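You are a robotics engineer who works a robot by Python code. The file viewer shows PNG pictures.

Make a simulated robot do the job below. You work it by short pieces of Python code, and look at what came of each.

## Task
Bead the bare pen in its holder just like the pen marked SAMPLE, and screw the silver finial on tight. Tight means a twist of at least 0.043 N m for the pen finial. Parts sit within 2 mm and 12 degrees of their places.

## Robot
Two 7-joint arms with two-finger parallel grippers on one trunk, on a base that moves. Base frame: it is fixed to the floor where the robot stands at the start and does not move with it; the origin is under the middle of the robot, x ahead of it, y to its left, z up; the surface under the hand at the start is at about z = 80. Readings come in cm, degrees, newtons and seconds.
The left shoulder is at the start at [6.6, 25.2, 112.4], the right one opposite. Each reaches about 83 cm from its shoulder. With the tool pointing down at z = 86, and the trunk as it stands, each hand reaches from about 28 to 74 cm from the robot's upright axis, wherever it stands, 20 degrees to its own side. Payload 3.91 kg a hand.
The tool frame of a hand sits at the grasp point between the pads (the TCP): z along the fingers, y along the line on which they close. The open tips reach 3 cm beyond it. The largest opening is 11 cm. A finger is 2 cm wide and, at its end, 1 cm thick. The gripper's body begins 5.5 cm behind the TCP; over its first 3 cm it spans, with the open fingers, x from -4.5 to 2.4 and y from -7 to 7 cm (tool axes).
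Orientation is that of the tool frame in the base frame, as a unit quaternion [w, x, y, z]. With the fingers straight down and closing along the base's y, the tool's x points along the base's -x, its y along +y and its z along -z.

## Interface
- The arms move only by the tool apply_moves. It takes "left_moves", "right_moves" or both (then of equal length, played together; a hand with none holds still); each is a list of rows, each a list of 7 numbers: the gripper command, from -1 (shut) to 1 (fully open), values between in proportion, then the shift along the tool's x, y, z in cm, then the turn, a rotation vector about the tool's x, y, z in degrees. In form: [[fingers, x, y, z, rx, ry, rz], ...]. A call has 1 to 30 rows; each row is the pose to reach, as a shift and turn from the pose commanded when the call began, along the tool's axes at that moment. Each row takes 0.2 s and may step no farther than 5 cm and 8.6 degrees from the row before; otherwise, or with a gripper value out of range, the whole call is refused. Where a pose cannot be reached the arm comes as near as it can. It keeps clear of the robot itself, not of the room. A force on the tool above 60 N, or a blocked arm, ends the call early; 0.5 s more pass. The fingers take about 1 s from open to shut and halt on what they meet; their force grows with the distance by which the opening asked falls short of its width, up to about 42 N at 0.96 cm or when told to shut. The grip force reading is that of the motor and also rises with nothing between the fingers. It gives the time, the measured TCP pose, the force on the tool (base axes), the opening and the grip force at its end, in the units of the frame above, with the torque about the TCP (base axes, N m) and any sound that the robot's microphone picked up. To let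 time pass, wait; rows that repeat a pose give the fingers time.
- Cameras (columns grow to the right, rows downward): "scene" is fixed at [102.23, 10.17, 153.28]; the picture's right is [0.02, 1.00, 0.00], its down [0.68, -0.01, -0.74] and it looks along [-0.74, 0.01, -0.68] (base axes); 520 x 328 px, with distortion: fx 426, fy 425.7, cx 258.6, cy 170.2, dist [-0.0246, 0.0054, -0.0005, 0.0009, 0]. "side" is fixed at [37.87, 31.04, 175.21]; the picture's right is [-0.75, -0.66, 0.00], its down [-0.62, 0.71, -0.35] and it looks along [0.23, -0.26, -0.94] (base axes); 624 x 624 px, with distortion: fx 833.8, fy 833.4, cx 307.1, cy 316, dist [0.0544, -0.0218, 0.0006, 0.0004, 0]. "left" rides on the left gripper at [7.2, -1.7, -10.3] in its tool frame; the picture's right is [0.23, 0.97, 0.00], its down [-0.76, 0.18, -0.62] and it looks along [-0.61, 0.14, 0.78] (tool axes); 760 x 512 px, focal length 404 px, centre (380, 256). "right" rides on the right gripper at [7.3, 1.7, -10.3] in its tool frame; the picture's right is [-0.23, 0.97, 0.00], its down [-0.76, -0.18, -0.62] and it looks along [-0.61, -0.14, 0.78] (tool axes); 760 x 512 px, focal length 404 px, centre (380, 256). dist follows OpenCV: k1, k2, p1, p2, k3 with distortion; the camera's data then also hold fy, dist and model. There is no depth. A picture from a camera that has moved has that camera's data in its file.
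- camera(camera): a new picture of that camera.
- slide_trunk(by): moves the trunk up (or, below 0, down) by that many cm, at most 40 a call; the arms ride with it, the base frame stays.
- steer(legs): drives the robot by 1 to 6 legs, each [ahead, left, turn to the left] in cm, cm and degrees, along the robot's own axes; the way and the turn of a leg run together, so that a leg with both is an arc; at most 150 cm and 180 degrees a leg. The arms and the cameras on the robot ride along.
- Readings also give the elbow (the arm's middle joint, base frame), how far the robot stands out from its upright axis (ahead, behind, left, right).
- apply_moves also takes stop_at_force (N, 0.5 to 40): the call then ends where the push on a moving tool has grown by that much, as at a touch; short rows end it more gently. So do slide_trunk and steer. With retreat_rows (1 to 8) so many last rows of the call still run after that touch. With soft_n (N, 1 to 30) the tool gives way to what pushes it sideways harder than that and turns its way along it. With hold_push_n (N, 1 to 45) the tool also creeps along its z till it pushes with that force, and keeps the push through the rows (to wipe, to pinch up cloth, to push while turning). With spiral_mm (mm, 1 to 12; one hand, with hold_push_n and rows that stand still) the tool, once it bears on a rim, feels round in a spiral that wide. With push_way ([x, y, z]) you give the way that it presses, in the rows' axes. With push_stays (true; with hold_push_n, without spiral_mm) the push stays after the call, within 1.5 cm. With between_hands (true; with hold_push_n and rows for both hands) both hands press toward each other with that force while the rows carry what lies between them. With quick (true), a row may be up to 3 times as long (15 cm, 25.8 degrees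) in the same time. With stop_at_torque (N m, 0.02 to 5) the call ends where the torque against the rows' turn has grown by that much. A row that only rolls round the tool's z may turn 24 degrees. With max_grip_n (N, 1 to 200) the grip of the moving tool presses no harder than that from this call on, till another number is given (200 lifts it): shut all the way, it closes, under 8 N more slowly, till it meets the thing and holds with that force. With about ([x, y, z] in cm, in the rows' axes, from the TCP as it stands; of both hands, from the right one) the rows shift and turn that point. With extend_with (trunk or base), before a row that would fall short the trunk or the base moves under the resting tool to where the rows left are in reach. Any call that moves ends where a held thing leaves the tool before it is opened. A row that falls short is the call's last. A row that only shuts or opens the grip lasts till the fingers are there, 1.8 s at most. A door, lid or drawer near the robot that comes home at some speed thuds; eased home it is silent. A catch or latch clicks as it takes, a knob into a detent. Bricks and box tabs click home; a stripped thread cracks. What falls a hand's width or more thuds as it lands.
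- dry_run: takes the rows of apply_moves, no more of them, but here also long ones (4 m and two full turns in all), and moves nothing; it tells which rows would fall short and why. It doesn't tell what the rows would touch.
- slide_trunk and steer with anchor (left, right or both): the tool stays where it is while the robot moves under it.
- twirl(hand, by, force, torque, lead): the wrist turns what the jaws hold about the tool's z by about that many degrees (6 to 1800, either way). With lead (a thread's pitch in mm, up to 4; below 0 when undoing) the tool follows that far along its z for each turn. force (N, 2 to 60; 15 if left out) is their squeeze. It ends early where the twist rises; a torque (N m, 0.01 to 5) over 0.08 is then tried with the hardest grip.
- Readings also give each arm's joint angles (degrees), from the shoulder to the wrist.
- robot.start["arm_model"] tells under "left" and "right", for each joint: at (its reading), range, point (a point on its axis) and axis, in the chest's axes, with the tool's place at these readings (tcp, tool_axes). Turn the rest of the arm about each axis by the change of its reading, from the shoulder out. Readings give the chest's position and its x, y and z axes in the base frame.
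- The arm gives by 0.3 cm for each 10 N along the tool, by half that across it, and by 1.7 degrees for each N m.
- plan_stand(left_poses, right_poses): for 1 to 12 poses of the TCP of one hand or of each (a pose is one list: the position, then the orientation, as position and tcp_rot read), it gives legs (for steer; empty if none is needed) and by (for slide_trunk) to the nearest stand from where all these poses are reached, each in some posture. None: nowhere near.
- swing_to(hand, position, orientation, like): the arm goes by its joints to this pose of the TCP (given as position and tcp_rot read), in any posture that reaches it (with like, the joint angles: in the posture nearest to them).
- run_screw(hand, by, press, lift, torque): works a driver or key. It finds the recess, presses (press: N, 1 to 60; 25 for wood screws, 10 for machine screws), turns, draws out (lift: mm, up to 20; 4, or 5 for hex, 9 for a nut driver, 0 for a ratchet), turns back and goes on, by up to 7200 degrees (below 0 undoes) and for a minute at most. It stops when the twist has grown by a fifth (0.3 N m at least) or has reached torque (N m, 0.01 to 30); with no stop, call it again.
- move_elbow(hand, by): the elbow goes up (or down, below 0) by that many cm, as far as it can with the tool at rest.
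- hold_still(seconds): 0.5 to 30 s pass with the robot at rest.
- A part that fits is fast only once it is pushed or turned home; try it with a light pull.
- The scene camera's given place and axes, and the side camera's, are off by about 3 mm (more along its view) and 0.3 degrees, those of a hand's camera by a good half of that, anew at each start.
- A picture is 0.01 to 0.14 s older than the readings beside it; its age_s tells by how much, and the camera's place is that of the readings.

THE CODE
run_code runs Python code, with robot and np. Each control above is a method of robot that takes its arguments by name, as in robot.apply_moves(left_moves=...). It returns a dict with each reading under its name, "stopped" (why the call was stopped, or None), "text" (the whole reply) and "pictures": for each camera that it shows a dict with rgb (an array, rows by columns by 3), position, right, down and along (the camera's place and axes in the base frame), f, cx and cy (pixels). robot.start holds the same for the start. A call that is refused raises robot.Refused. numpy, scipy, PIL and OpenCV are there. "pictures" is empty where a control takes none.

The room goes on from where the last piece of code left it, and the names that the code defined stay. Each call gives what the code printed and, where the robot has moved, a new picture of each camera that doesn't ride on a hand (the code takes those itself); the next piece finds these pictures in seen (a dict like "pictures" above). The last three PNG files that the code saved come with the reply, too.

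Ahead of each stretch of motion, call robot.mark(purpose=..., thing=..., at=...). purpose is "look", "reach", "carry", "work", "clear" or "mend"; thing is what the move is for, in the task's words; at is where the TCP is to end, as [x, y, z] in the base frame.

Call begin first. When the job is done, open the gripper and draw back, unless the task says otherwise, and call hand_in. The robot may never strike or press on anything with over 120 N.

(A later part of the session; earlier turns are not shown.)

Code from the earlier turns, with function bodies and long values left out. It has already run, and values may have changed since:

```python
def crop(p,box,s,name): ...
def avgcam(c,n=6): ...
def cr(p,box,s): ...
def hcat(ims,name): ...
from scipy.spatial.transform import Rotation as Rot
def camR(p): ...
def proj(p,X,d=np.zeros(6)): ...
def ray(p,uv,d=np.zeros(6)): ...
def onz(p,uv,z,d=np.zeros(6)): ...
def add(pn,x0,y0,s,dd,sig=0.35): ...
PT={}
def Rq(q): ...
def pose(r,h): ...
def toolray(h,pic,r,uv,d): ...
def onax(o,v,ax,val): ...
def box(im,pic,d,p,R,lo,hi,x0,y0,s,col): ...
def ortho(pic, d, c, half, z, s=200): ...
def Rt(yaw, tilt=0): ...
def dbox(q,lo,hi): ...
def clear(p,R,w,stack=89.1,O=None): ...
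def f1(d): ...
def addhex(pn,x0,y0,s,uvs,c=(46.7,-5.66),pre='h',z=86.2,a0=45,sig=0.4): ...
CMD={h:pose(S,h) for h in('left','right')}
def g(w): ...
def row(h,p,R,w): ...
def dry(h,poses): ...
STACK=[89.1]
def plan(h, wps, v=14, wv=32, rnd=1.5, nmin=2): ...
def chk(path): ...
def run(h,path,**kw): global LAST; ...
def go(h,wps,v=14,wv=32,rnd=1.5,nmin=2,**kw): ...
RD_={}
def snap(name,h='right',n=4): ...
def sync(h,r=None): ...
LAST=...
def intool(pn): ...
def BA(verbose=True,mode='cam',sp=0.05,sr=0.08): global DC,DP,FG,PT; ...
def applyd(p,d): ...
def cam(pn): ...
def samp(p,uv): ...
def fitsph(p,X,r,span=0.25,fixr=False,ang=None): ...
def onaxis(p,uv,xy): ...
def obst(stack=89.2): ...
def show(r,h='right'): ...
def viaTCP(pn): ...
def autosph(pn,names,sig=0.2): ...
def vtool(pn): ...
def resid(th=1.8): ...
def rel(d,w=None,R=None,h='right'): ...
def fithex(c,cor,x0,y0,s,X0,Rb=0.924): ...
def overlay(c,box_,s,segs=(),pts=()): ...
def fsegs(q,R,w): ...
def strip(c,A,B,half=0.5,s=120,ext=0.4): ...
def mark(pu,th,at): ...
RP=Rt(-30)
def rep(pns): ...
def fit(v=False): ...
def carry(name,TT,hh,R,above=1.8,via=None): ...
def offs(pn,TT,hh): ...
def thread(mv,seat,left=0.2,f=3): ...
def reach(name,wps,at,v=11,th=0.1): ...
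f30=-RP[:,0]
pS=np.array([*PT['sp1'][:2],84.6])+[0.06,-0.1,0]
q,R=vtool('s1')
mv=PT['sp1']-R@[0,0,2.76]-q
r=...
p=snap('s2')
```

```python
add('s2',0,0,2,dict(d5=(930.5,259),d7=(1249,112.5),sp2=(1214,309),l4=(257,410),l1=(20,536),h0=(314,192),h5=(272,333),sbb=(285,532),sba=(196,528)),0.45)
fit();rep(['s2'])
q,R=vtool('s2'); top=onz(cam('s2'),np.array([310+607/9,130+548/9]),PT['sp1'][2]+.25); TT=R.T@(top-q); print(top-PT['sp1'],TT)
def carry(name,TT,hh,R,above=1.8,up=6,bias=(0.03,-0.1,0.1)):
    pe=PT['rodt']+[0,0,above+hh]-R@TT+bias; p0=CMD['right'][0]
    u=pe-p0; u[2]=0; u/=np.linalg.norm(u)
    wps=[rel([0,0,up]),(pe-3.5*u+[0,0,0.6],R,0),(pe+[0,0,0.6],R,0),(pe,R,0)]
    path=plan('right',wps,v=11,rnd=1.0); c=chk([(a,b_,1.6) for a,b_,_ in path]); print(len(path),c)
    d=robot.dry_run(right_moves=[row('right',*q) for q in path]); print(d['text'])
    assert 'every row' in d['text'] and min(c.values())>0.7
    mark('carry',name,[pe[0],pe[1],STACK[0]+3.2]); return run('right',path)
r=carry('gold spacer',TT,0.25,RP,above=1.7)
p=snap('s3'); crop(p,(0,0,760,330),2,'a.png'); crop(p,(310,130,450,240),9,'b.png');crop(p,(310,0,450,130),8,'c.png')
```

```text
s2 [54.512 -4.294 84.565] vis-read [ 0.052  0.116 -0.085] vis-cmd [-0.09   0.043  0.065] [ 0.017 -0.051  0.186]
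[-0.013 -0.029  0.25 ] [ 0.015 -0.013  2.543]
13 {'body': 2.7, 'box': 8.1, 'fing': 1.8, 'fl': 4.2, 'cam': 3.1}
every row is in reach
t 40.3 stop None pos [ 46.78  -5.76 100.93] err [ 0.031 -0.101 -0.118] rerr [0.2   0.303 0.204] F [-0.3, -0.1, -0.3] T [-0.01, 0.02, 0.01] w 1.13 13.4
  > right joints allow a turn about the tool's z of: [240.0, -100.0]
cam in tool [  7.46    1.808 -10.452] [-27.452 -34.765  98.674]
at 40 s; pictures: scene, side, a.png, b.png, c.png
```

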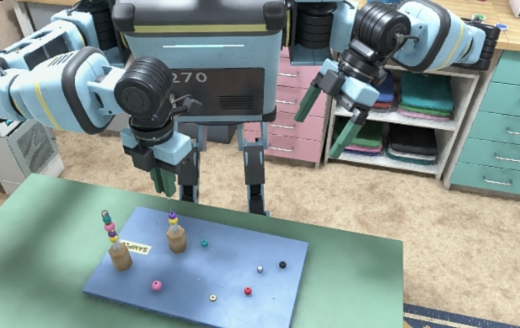

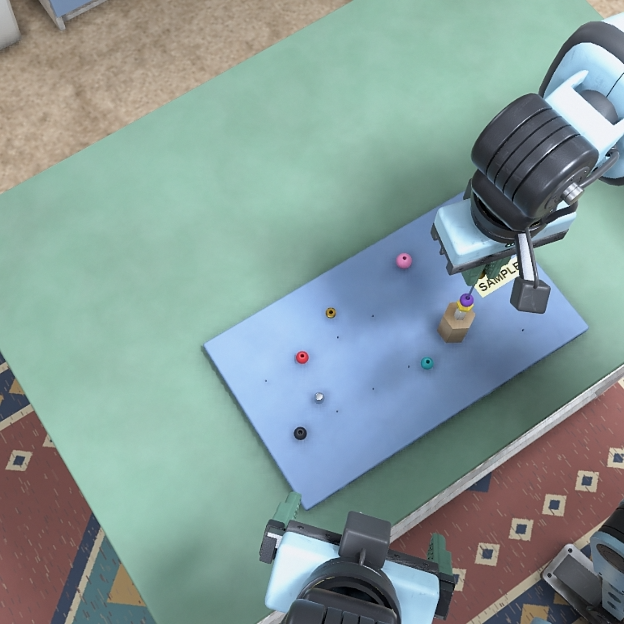

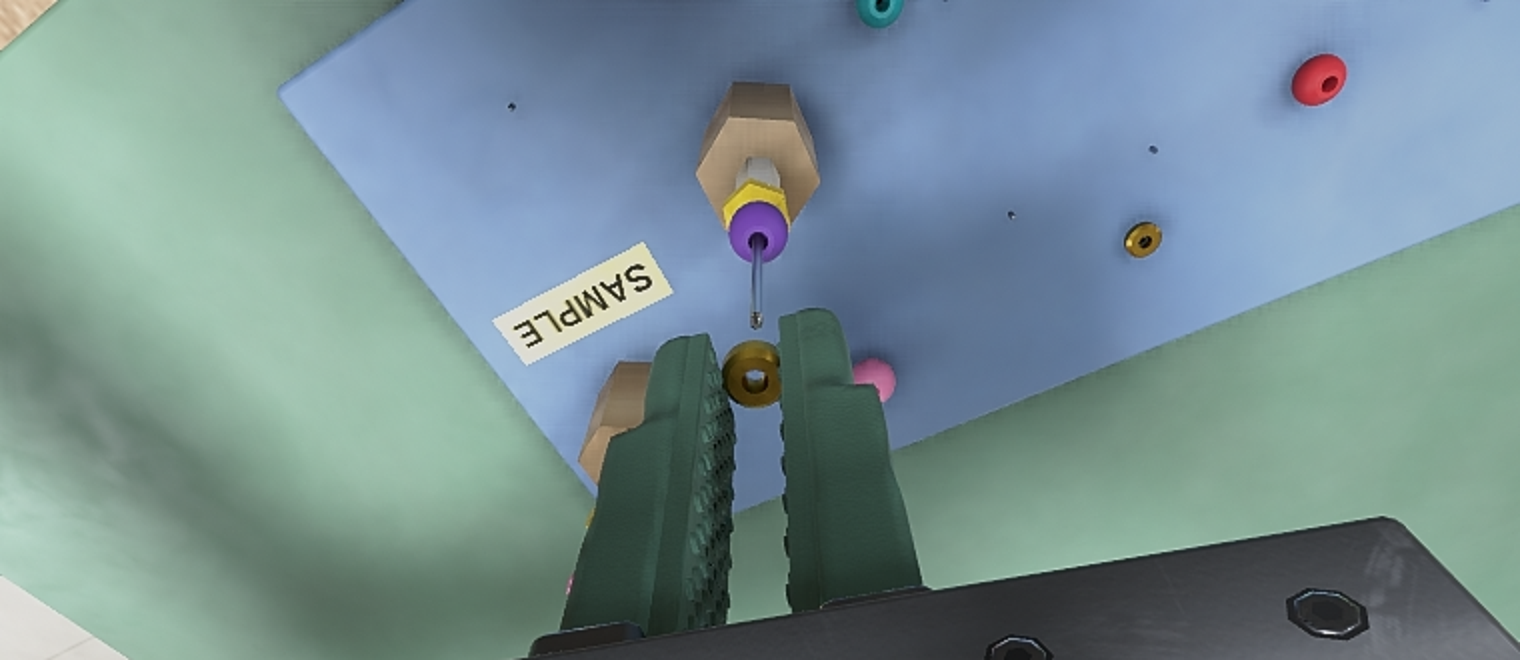

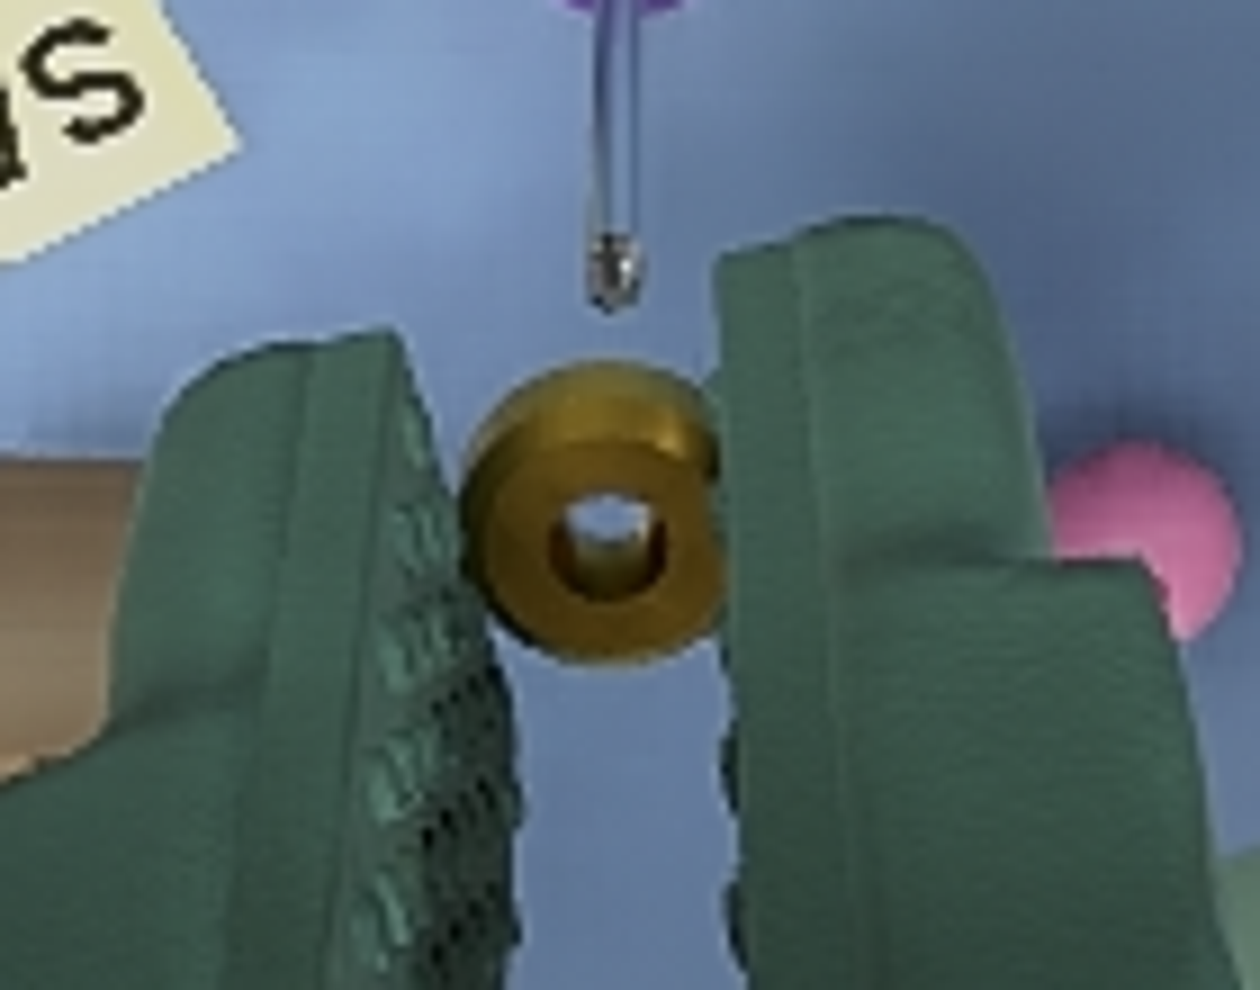

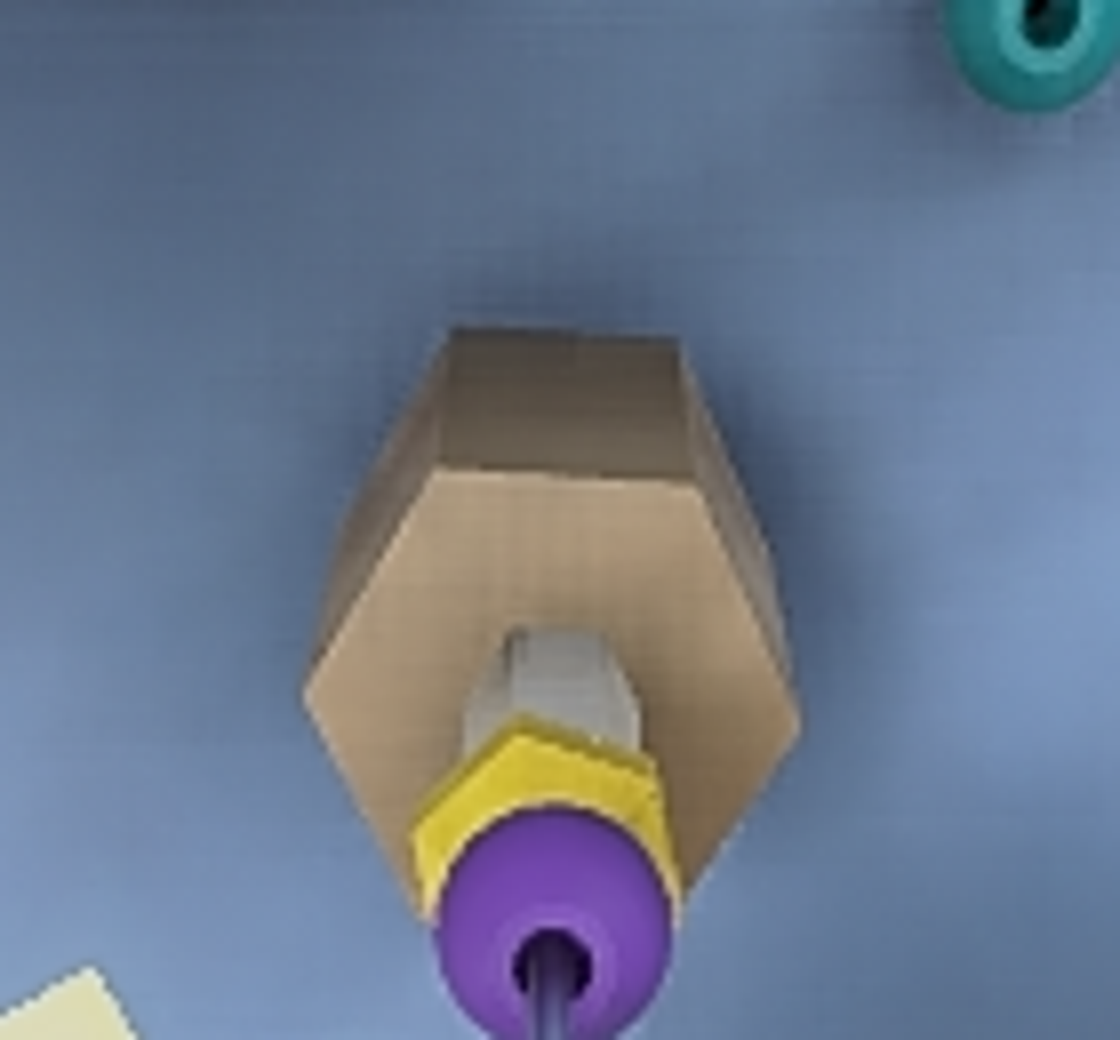

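```python
add('s3',310,0,8,dict(h2=(436,468),h1=(696,485),h0=(803,722),h3=(302,699),hb2=(452,327),l3=(93,964)),0.25)
add('s3',310,130,9,dict(rodt=(613,301),l4=(244,148)),0.35)
add('s3',0,0,2,dict(d1=(512,106.5),d5=(1011.5,215),d7=(1153.5,149.5),sp2=(1143,239),l2=(492,320.5),l1=(526.5,365.5)),0.45)
fit();autosph('s3',['red']);fit();resid();rep(['s3'])
q,R=vtool('s2'); top=onz(cam('s2'),np.array([310+607/9,130+548/9]),PT['sp1'][2]+.25); TT=R.T@(top-q)
mv=offs('s3',TT,.25)
if np.hypot(*mv[:2])<0.2:
    r=thread(mv,PT['rodb'][2]+2.6)
    p=snap('s4'); a=cr(p,(290,60,460,270),5); p=snap('l7','left'); hcat([a,cr(p,(250,150,350,280),8)],'a.png')
```

```text
y1 rodt [545.286 139.429] [0.552 0.217]
y2 sa [256.2  97. ] [0.566 0.003]
s3 [ 46.796  -5.68  101.003] vis-read [0.016 0.08  0.073] vis-cmd [ 0.047 -0.021 -0.045] [0.073 0.218 0.156]
rodt [46.691 -5.58  96.454] rodb [46.715 -5.572 89.288] move [-0.073  0.099 -1.509]
t 44.4 stop None pos [46.67 -5.49 95.1 ] err [-0.02   0.065 -0.073] rerr [0.2   0.303 0.204] F [-0.2, 0.1, -0.4] T [0.03, -0.01, 0.0] w 1.13 13.7
  > right joints allow a turn about the tool's z of: [240.0, -100.0]
cam in tool [  7.186   1.712 -10.434] [-27.291 -34.66   98.716]
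cam in tool [  7.183  -1.678 -10.203] [-32.612 -25.787  73.807]
at 44 s; pictures: scene, side, a.png
```

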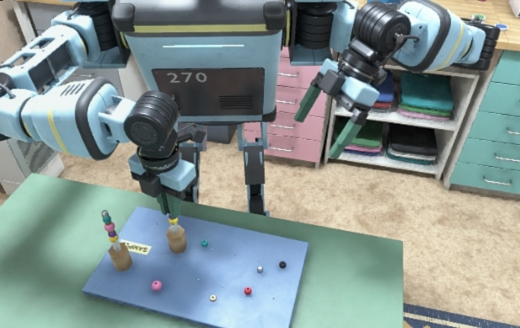

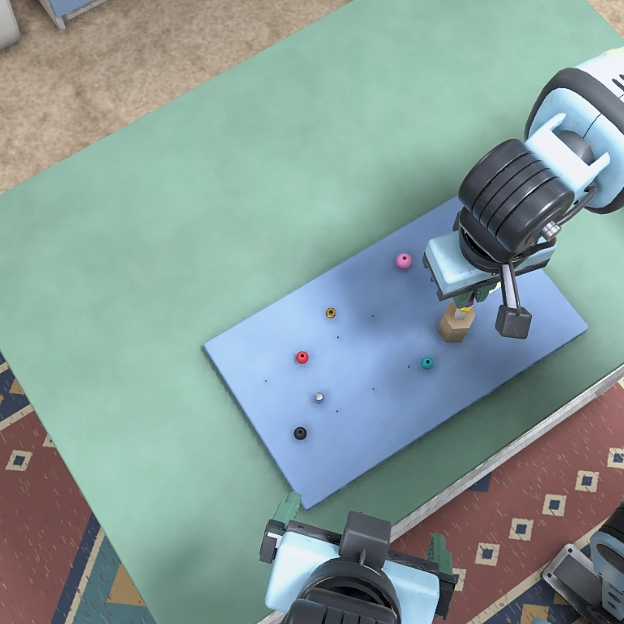

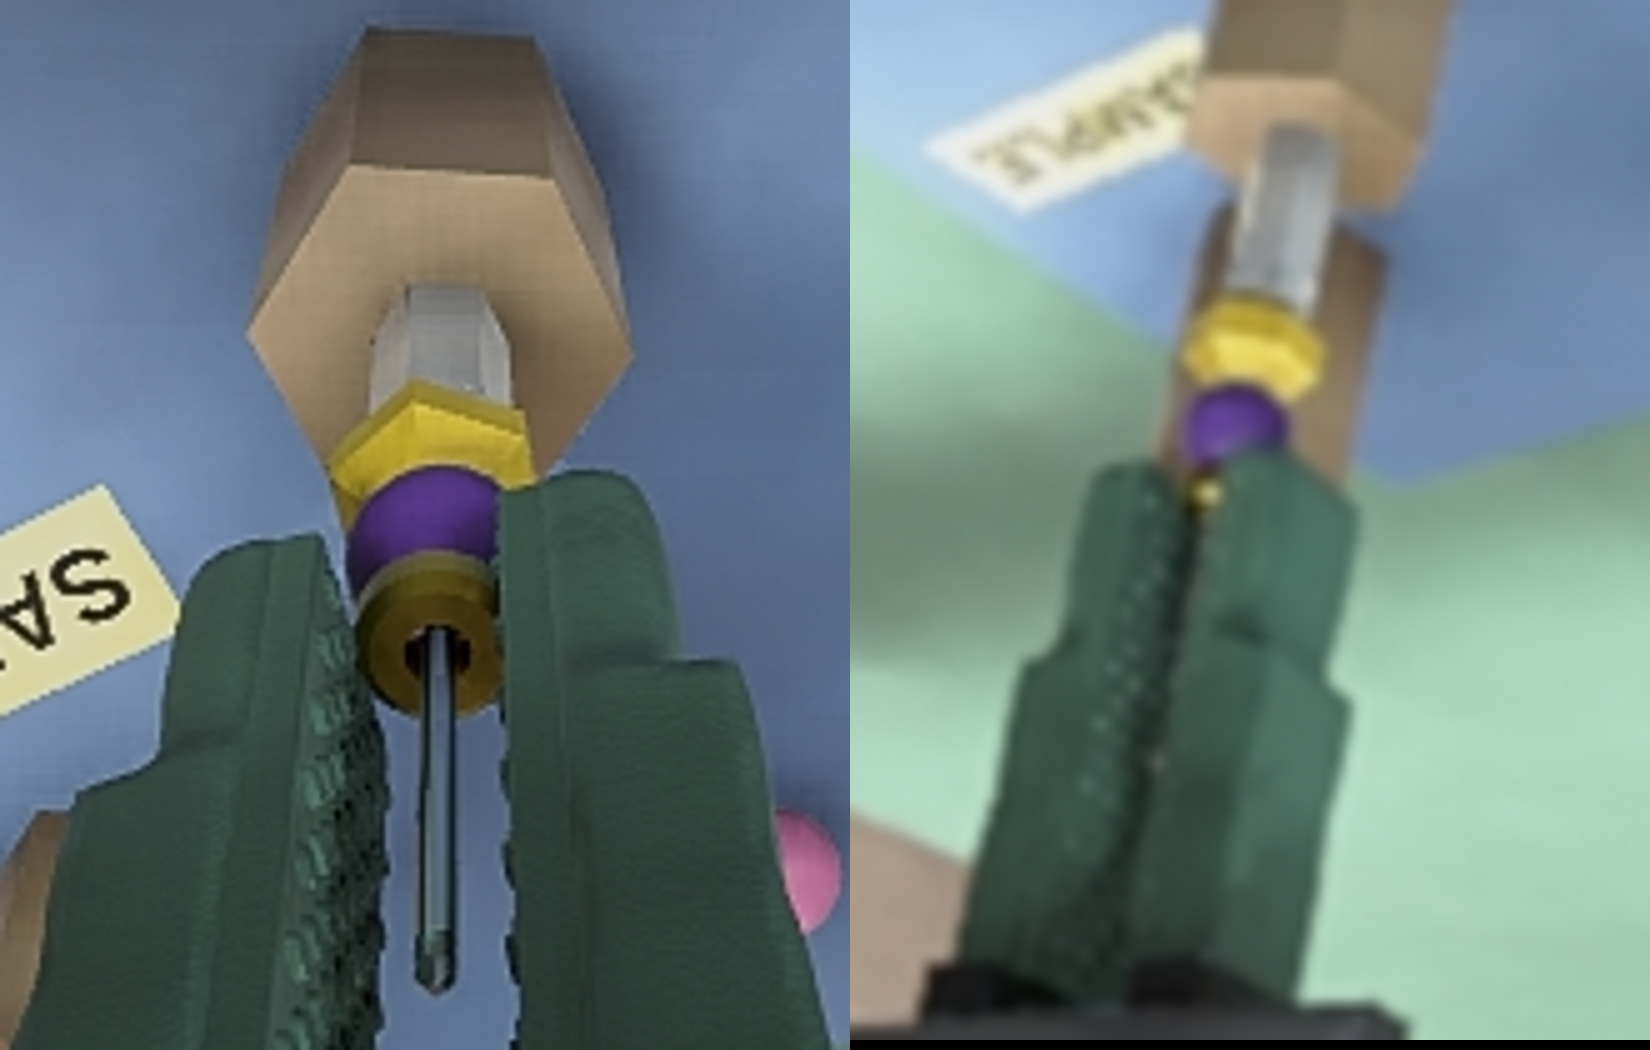

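```python
AM=robot.start['arm_model']['right']
def fk(r,qs=None):
    qs=np.array(r['right_joint angles']) if qs is None else qs
    P_=np.array(AM['point']+[AM['tcp']],float); A=np.array(AM['axis'],float)
    for i in range(7):
        R=Rot.from_rotvec(A[i]/np.linalg.norm(A[i])*np.radians(qs[i]-AM['at'][i])).as_matrix()
        P_[i+1:]=(P_[i+1:]-P_[i])@R.T+P_[i]; A[i+1:]=A[i+1:]@R.T
    C=np.array(r['chest axes']); return P_@C+r['chest position'],A@C
for pn in('s2','p2','s4'):
    P_,A=fk(RD_[pn][0]); print(pn,RD_[pn][0]['right_joint angles'],P_[3:],A[4])
P_,A=fk(LAST); ax=-A[4] if np.dot(A[4],P_[4]-P_[5])<0 else A[4]; e1=np.cross(ax,[0,0,1]);e1/=np.linalg.norm(e1);e2=np.cross(ax,e1)
sg=[([P_[5]+ax*t+5.5*(np.cos(a)*e1+np.sin(a)*e2) for a in np.linspace(0,6.29,40)],(255,0,0)) for t in(9,13,18)]
for c in('side','scene'): snap(c+'6',c,3)
hcat([overlay(cam('scene6'),(0,40,230,280),4,sg),overlay(cam('side6'),(400,20,624,360),3,sg)],'a.png')
```

```text
s2 [107.5, 14.9, -90.1, 79.9, -99.4, 85.5, -84.9] [[ 39.064 -30.851 106.565]
 [ 45.819 -23.203 105.31 ]
 [ 54.5    -4.271 103.686]
 [ 54.507  -4.269  98.184]
 [ 54.51   -4.268  84.683]] [ 0.415  0.906 -0.078]
p2 [106.6, -1.6, -88.3, 61.6, -100.7, 86.4, -86.8] [[ 39.233 -21.335 106.171]
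 [ 46.246 -13.91  105.   ]
 [ 55.596   4.727 103.708]
 [ 55.595   4.734  98.206]
 [ 55.579   4.748  84.705]] [ 0.447  0.892 -0.062]
s4 [115.3, 22.4, -84.4, 102.5, -90.9, 95.0, -70.2] [[ 38.52  -35.165 111.293]
 [ 43.182 -26.036 112.087]
 [ 46.823  -5.548 113.921]
 [ 46.796  -5.538 108.419]
 [ 46.714  -5.523  94.918]] [0.174 0.981 0.088]
at 44 s; pictures: a.png
```

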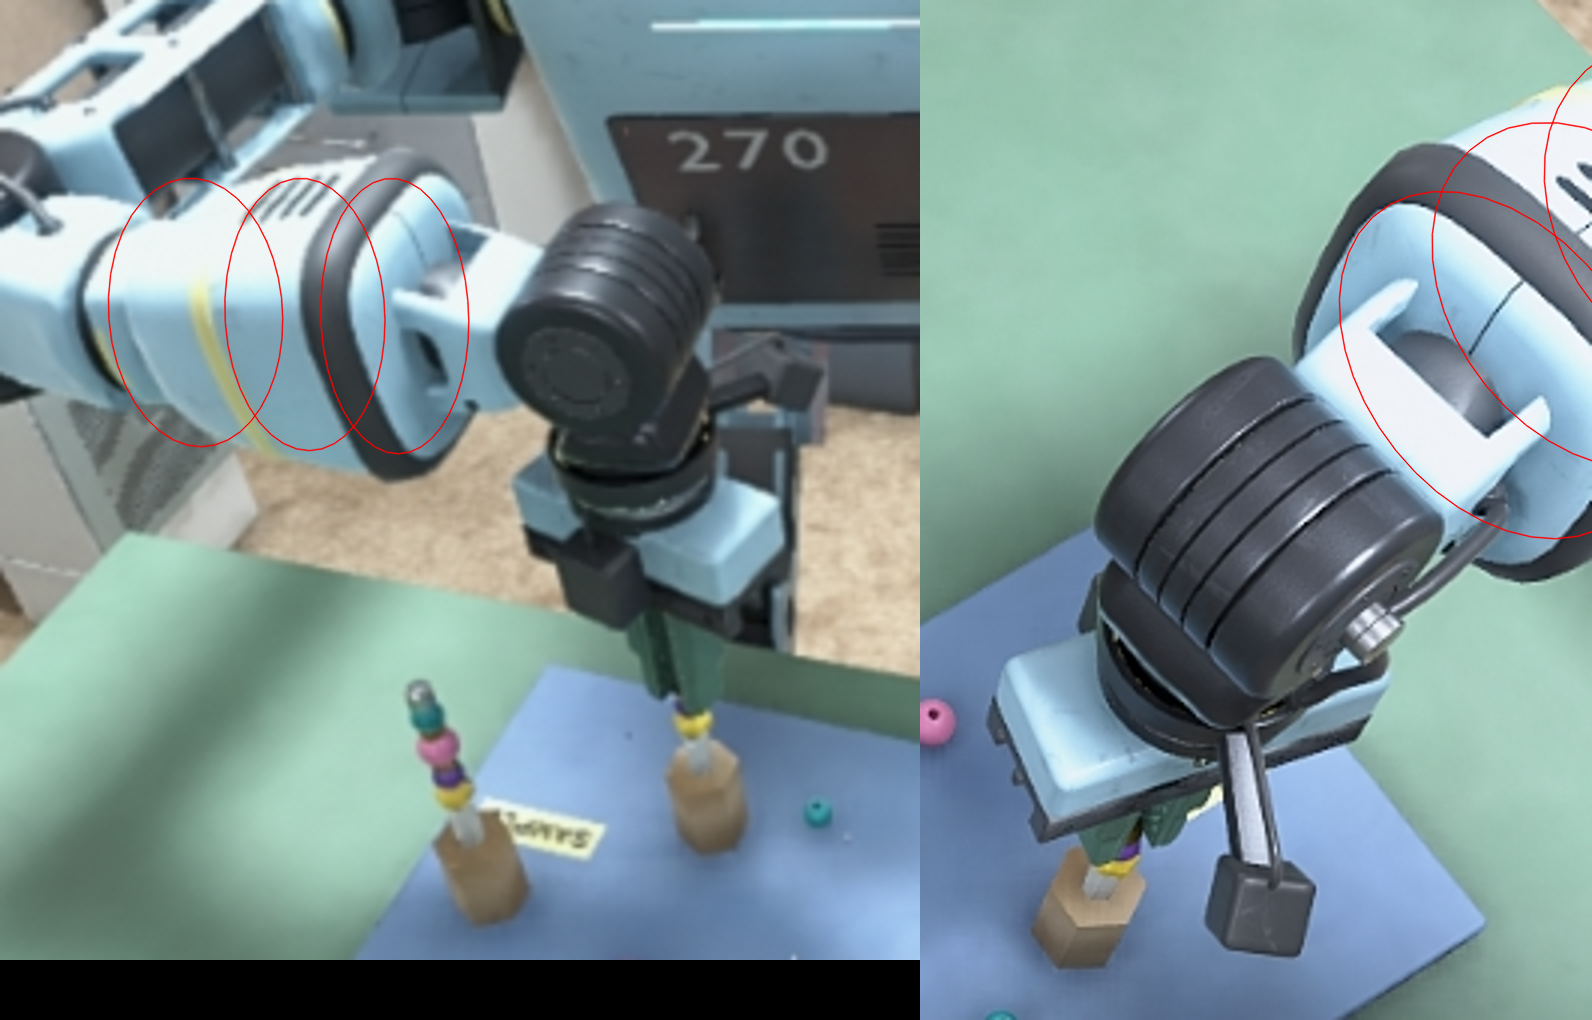

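```python
mark('clear','gold spacer',CMD['right'][0]+[2.6,-1.5,1.5])
r=run('right',[rel([0,0,0],3.0)])
STACK[0]=92.4
RK=Rt(-48); pK=np.array([*PT['pink'][:2],84.9])+[0.08,-0.06,0]
r=reach('pink bead',[rel(f30*0.8+[0,0,1.3]),rel(f30*3.5+[0,0,1.3]),([pK[0]-0.6,pK[1],94.3],RK,3.0),(pK+[0,0,7],RK,3.0),(pK+[0,0,1.8],RK,3.0)],pK)
p=snap('k1'); crop(p,(0,0,760,330),2,'a.png'); crop(p,(310,130,450,240),9,'b.png'); print(fk(LAST)[0][3:6])
p=snap('l8','left'); crop(p,(220,130,420,310),5,'c.png')
```

```text
t 45.0 stop None pos [46.68 -5.48 95.1 ] err [-0.01   0.075 -0.073] rerr [0.2   0.303 0.204] F [0.6, -0.1, 0.6] T [-0.02, -0.01, 0.0] w 3.03 0.0
  > right joints allow a turn about the tool's z of: [240.0, -100.0]
11 {'body': 2.5, 'box': 5.9, 'fing': 1.2, 'fl': 4.9, 'cam': 3.7}
every row is in reach
t 47.6 stop None pos [56.51 -8.49 86.51] err [-0.088  0.015 -0.19 ] rerr [0.047 0.105 0.098] F [-0.2, -0.4, 0.3] T [0.06, 0.04, 0.02] w 3.03 0.0
  > right joints allow a turn about the tool's z of: [260.0, -100.0]
cam in tool [  7.241   1.664 -10.518] [-27.472 -34.467  98.802]
[[ 38.683 -33.68  107.864]
 [ 46.167 -26.701 106.88 ]
 [ 56.632  -8.667 105.594]]
cam in tool [  7.188  -1.678 -10.194] [-32.624 -25.785  73.805]
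at 48 s; pictures: scene, side, a.png, b.png, c.png
```

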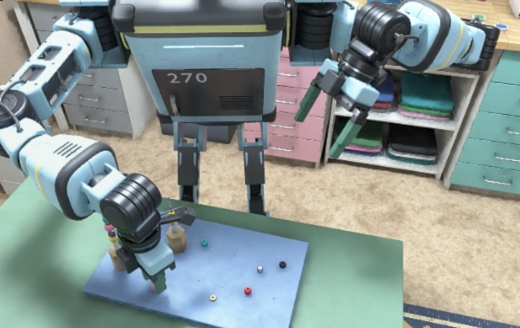

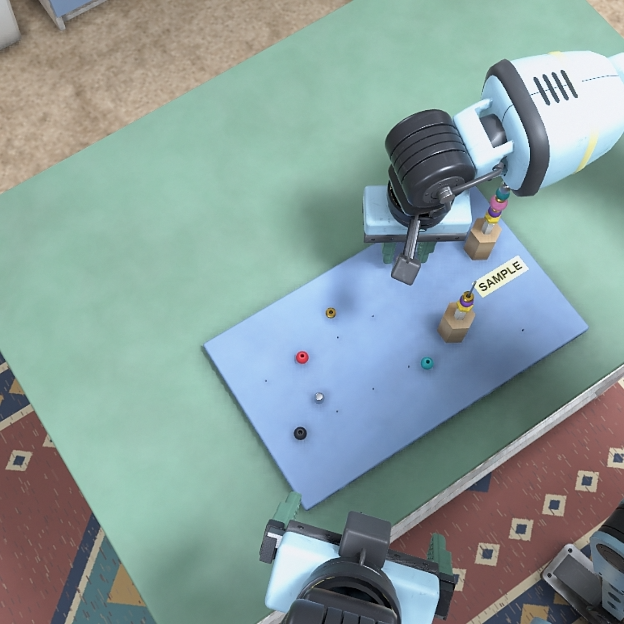

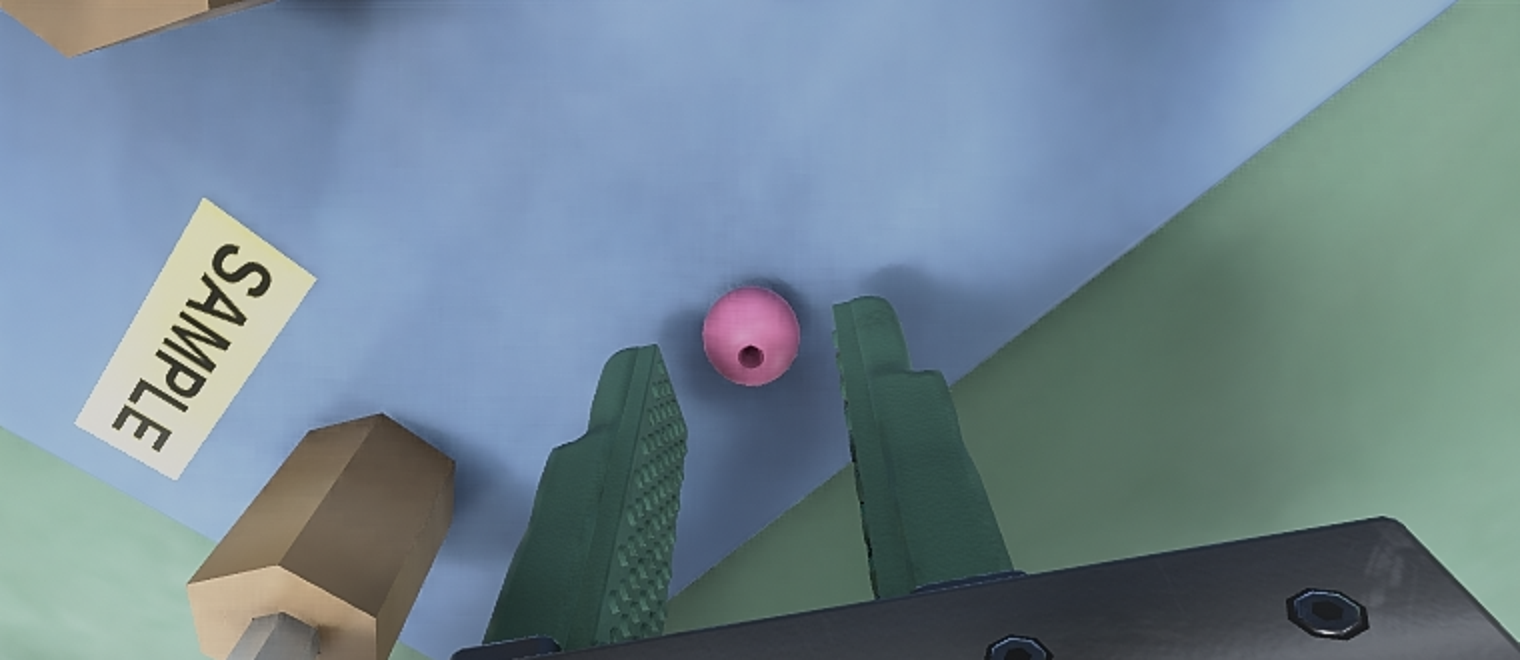

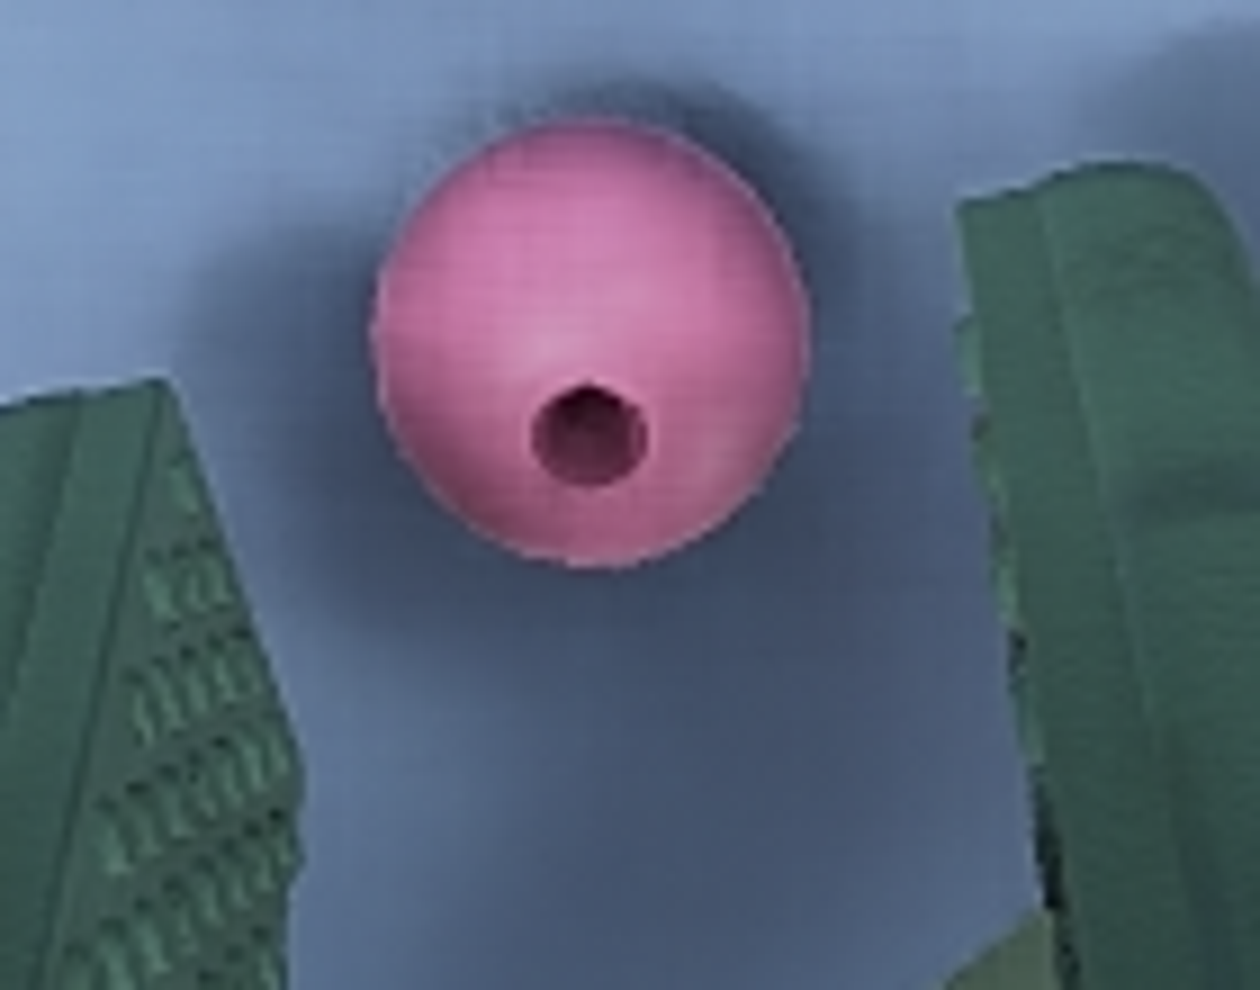

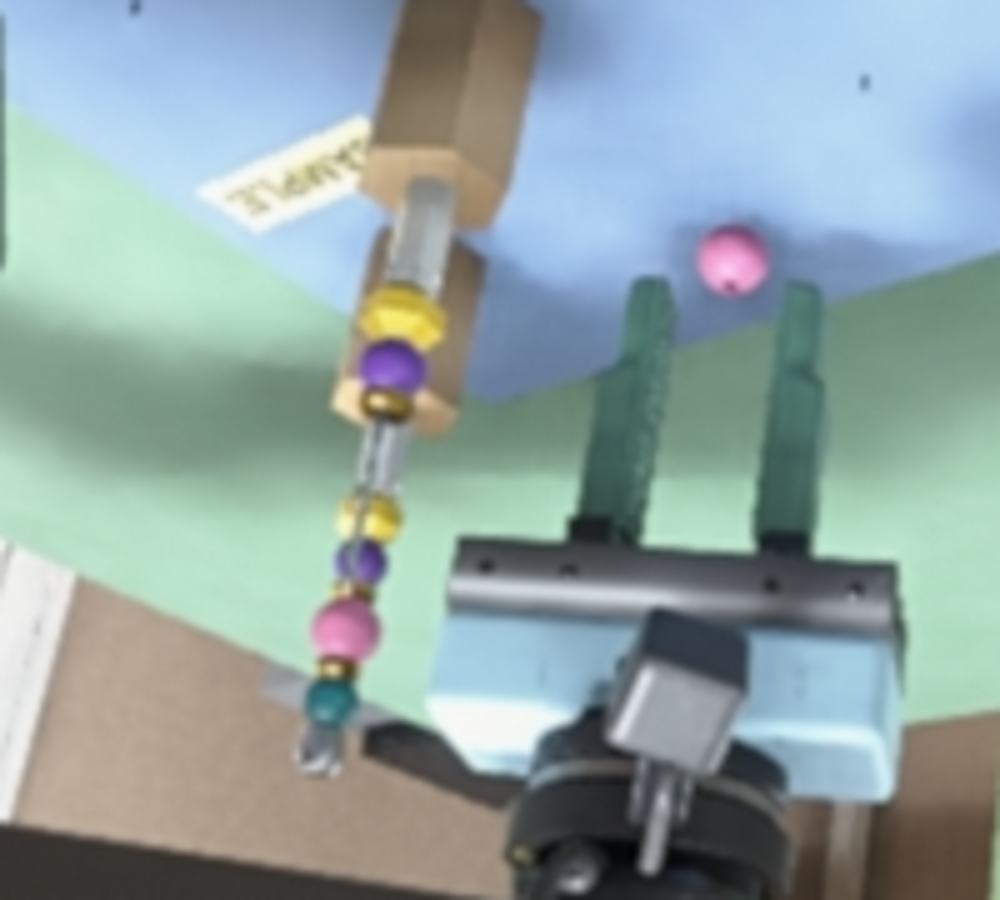

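```python
add('k1',0,0,2,dict(l3=(204,197),l4=(317,278.5),l1=(177,481),l2=(75,424.5),h4=(68,58),sbb=(382,413.5),sba=(309,431),sb=(276,565.5),sa=(187.5,585)),0.45)
add('k1',310,130,9,dict(pink=(591,343)),0.2)
fit();resid();rep(['k1'])
q,R=vtool('k1'); mv=PT['pink']-R@[0,0,2.5]-q; print(mv,PT['pink'])
print(onz(cam('k1'),np.array([310+589/9,130+437/9]),PT['pink'][2]+.9)-PT['pink'])
if np.hypot(*mv[:2])<0.25:
    r=go('right',[rel(mv+[0,0,-0.03])],v=3,stop_at_force=4)
    if not r['stopped']:
        r=run('right',[rel([0,0,0],0)],max_grip_n=14)
    p=snap('k2'); crop(p,(0,0,760,330),2,'a.png'); crop(p,(310,130,450,240),9,'b.png')
```

```text
y1 h4 [485.571  95.286] [0.032 0.621]
y2 sa [256.2  97. ] [0.565 0.094]
right0 sb [425.125 155.875] [-0.183 -0.577]
k1 [56.631 -8.477 86.574] vis-read [0.121 0.013 0.064] vis-cmd [ 0.033  0.028 -0.126] [0.025 0.061 0.042]
[-0.124  0.037 -1.682] [56.504 -8.438 82.392]
[-0.013  0.019  0.9  ]
t 49.1 stop None pos [56.37 -8.34 84.95] err [-0.104  0.128 -0.038] rerr [ 0.105 -0.047  0.249] F [0.2, -0.3, 0.1] T [0.0, 0.02, 0.0] w 3.03 0.0
  > right joints allow a turn about the tool's z of: [260.0, -100.0]
t 50.3 stop None pos [56.38 -8.36 84.94] err [-0.094  0.108 -0.048] rerr [ 0.105 -0.047  0.249] F [-1.3, 0.2, 1.1] T [0.01, -0.04, 0.01] w 1.77 11.5
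  > right joints allow a turn about the tool's z of: [260.0, -100.0]
cam in tool [  7.292   1.772 -10.431] [-27.338 -34.429  98.831]
at 50 s; pictures: scene, side, a.png, b.png
```

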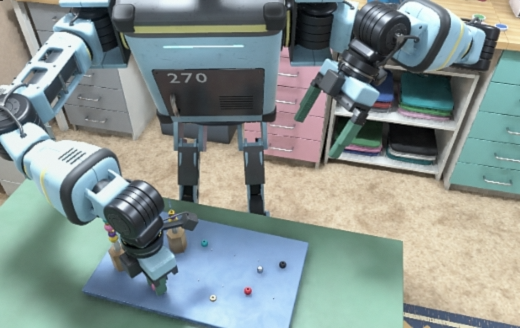

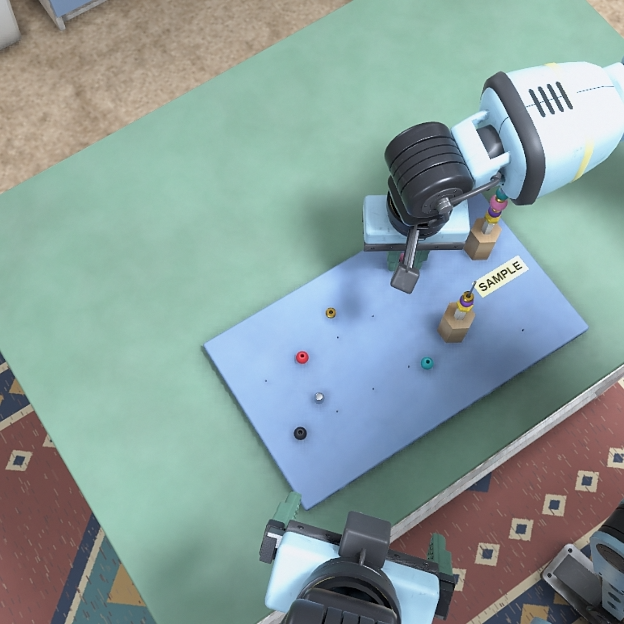

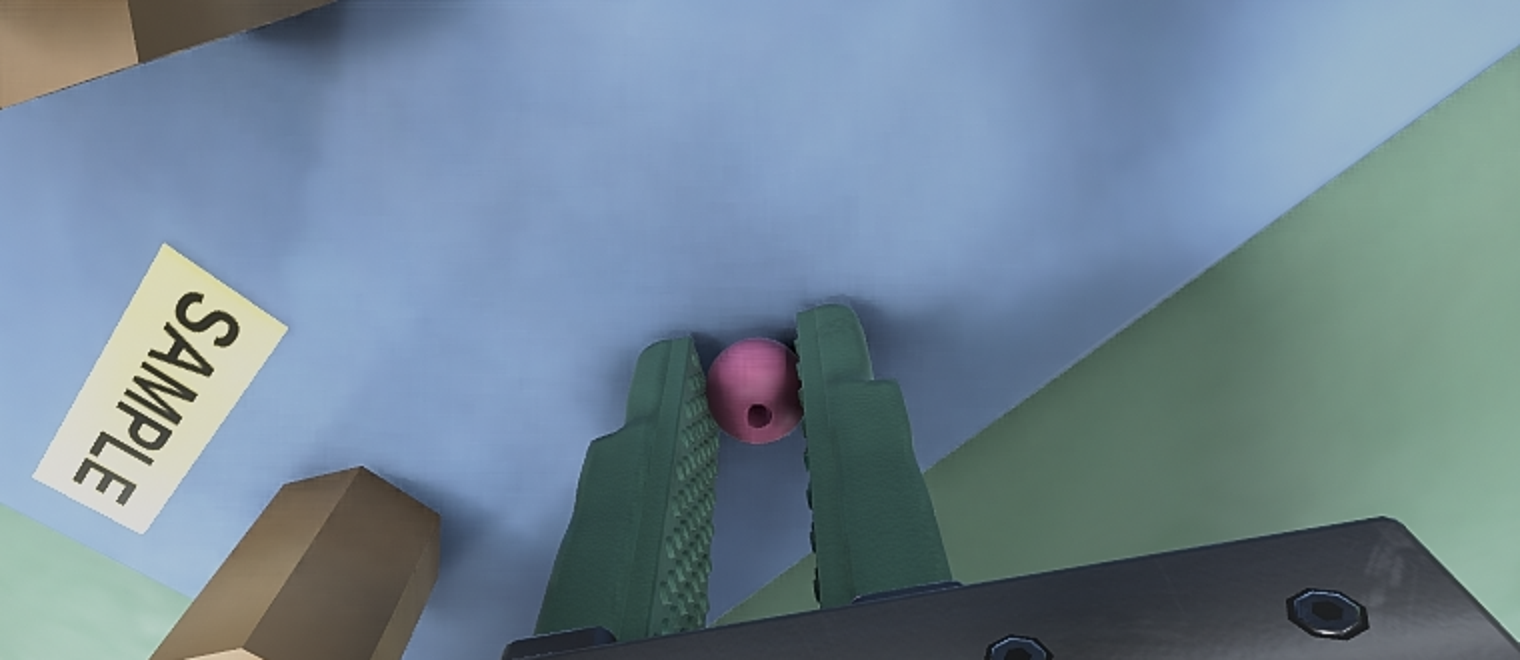

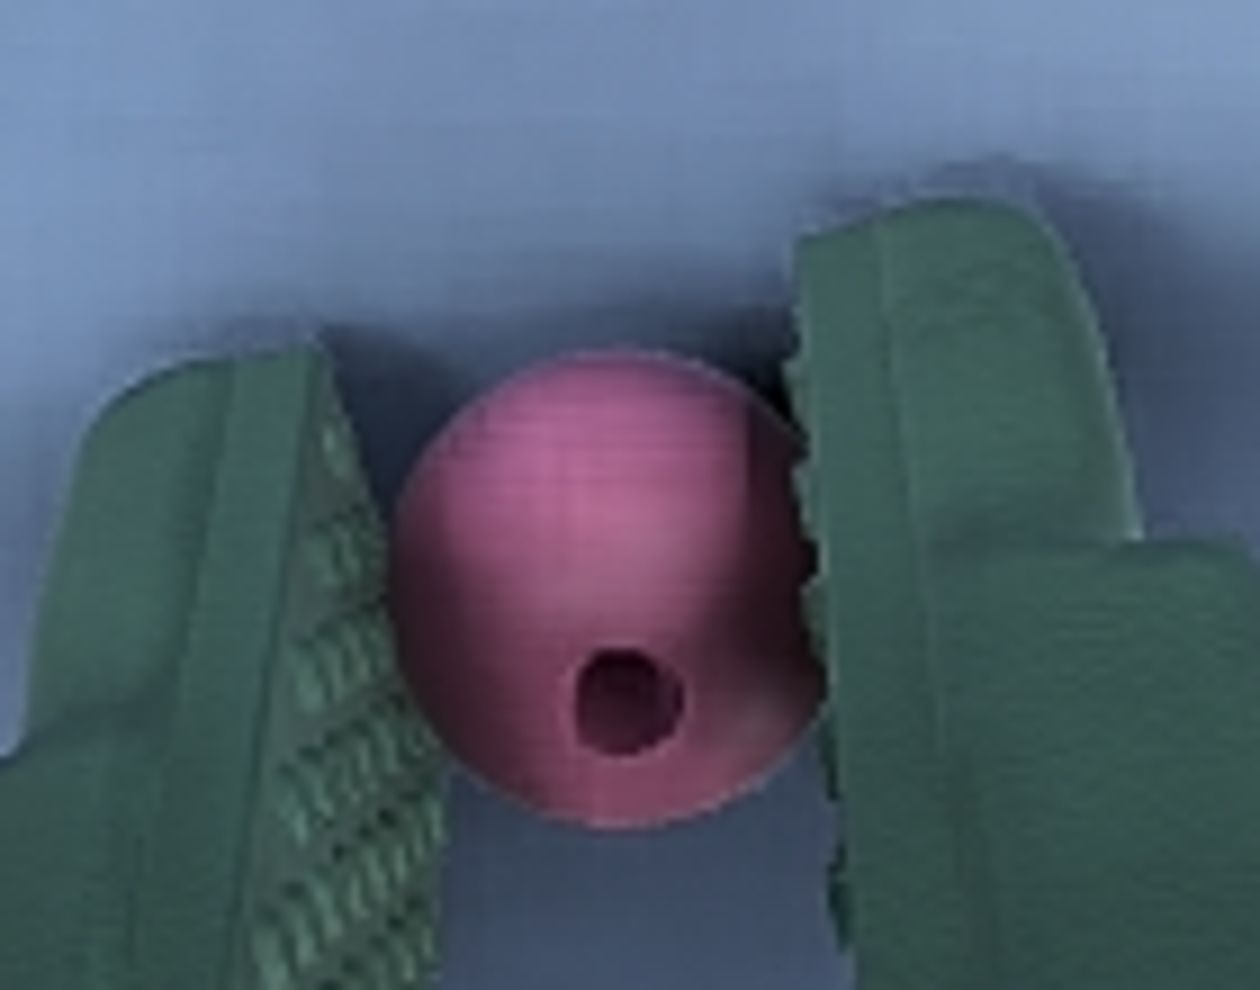

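```python
add('k2',0,0,2,dict(l3=(163,242),l4=(288.5,328),l1=(142,535),l2=(31.5,477),h5=(139,64),sbb=(361,466),sba=(284,484),sb=(244,648)),0.45)
fit();rep(['k2'])
def inhand(pn,name,uvtop,hh,rad,ang=None):
    q,R=vtool(pn); c=cam(pn); top=onz(c,np.array([310+uvtop[0]/9,130+uvtop[1]/9]),PT[name][2]+hh)
    Y,uv,rr,e=fitsph(c,top-[0,0,hh],rad,0.14,ang=ang); ctr=onz(c,uv,PT[name][2]); print('sphere',(uv-[310,130])*9,rr,e,'ctr',ctr-PT[name],'lean deg',np.degrees((top-ctr)[:2]/hh))
    return R.T@(ctr-q),R.T@(top-q)
CT,TT=inhand('k2','pink',(627,702),0.9,.945); print(CT,TT)
def upright(R,CT,TT,k=1.0):
    a=R@(TT-CT); a/=np.linalg.norm(a); return Rot.from_rotvec(k*np.cross(a,[0,0,1])).as_matrix()@R
RT_=upright(RP,CT,TT,0.8); print(np.degrees(Rot.from_matrix(RT_@RP.T).as_rotvec()))
if np.degrees(Rot.from_matrix(RT_@RP.T).magnitude())<5:
    r=carry('pink bead',TT,0.9,RT_,above=2.35,up=8,bias=(-0.02,-0.05,0.08))
    p=snap('k3'); crop(p,(0,0,760,330),2,'a.png'); crop(p,(310,130,450,240),9,'b.png');crop(p,(310,0,450,130),8,'c.png')
```

```text
k2 [56.392 -8.336 84.897] vis-read [ 0.012  0.024 -0.043] vis-cmd [-0.082  0.132 -0.091] [ 0.076 -0.093  0.173]
sphere [620.345 588.599] 0.9462393914320475 0.007492631416462947 ctr [-0.004 -0.012  0.   ] lean deg [0.494 2.173]
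[-0.156  0.001  2.504] [-0.136  0.032  1.604]
[1.856 0.104 0.   ]
13 {'body': 2.4, 'box': 6.2, 'fing': 2.1, 'fl': 4.9, 'cam': 3.5}
every row is in reach
t 53.3 stop None pos [ 46.39  -5.62 101.36] err [-0.137  0.023 -0.033] rerr [-0.209  0.282  0.208] F [0.5, -0.7, -0.2] T [0.05, 0.02, -0.02] w 1.77 11.7
  > right joints allow a turn about the tool's z of: [240.0, -100.0]
cam in tool [  7.32    1.673 -10.31 ] [-27.361 -34.453  98.787]
at 53 s; pictures: scene, side, a.png, b.png, c.png
```

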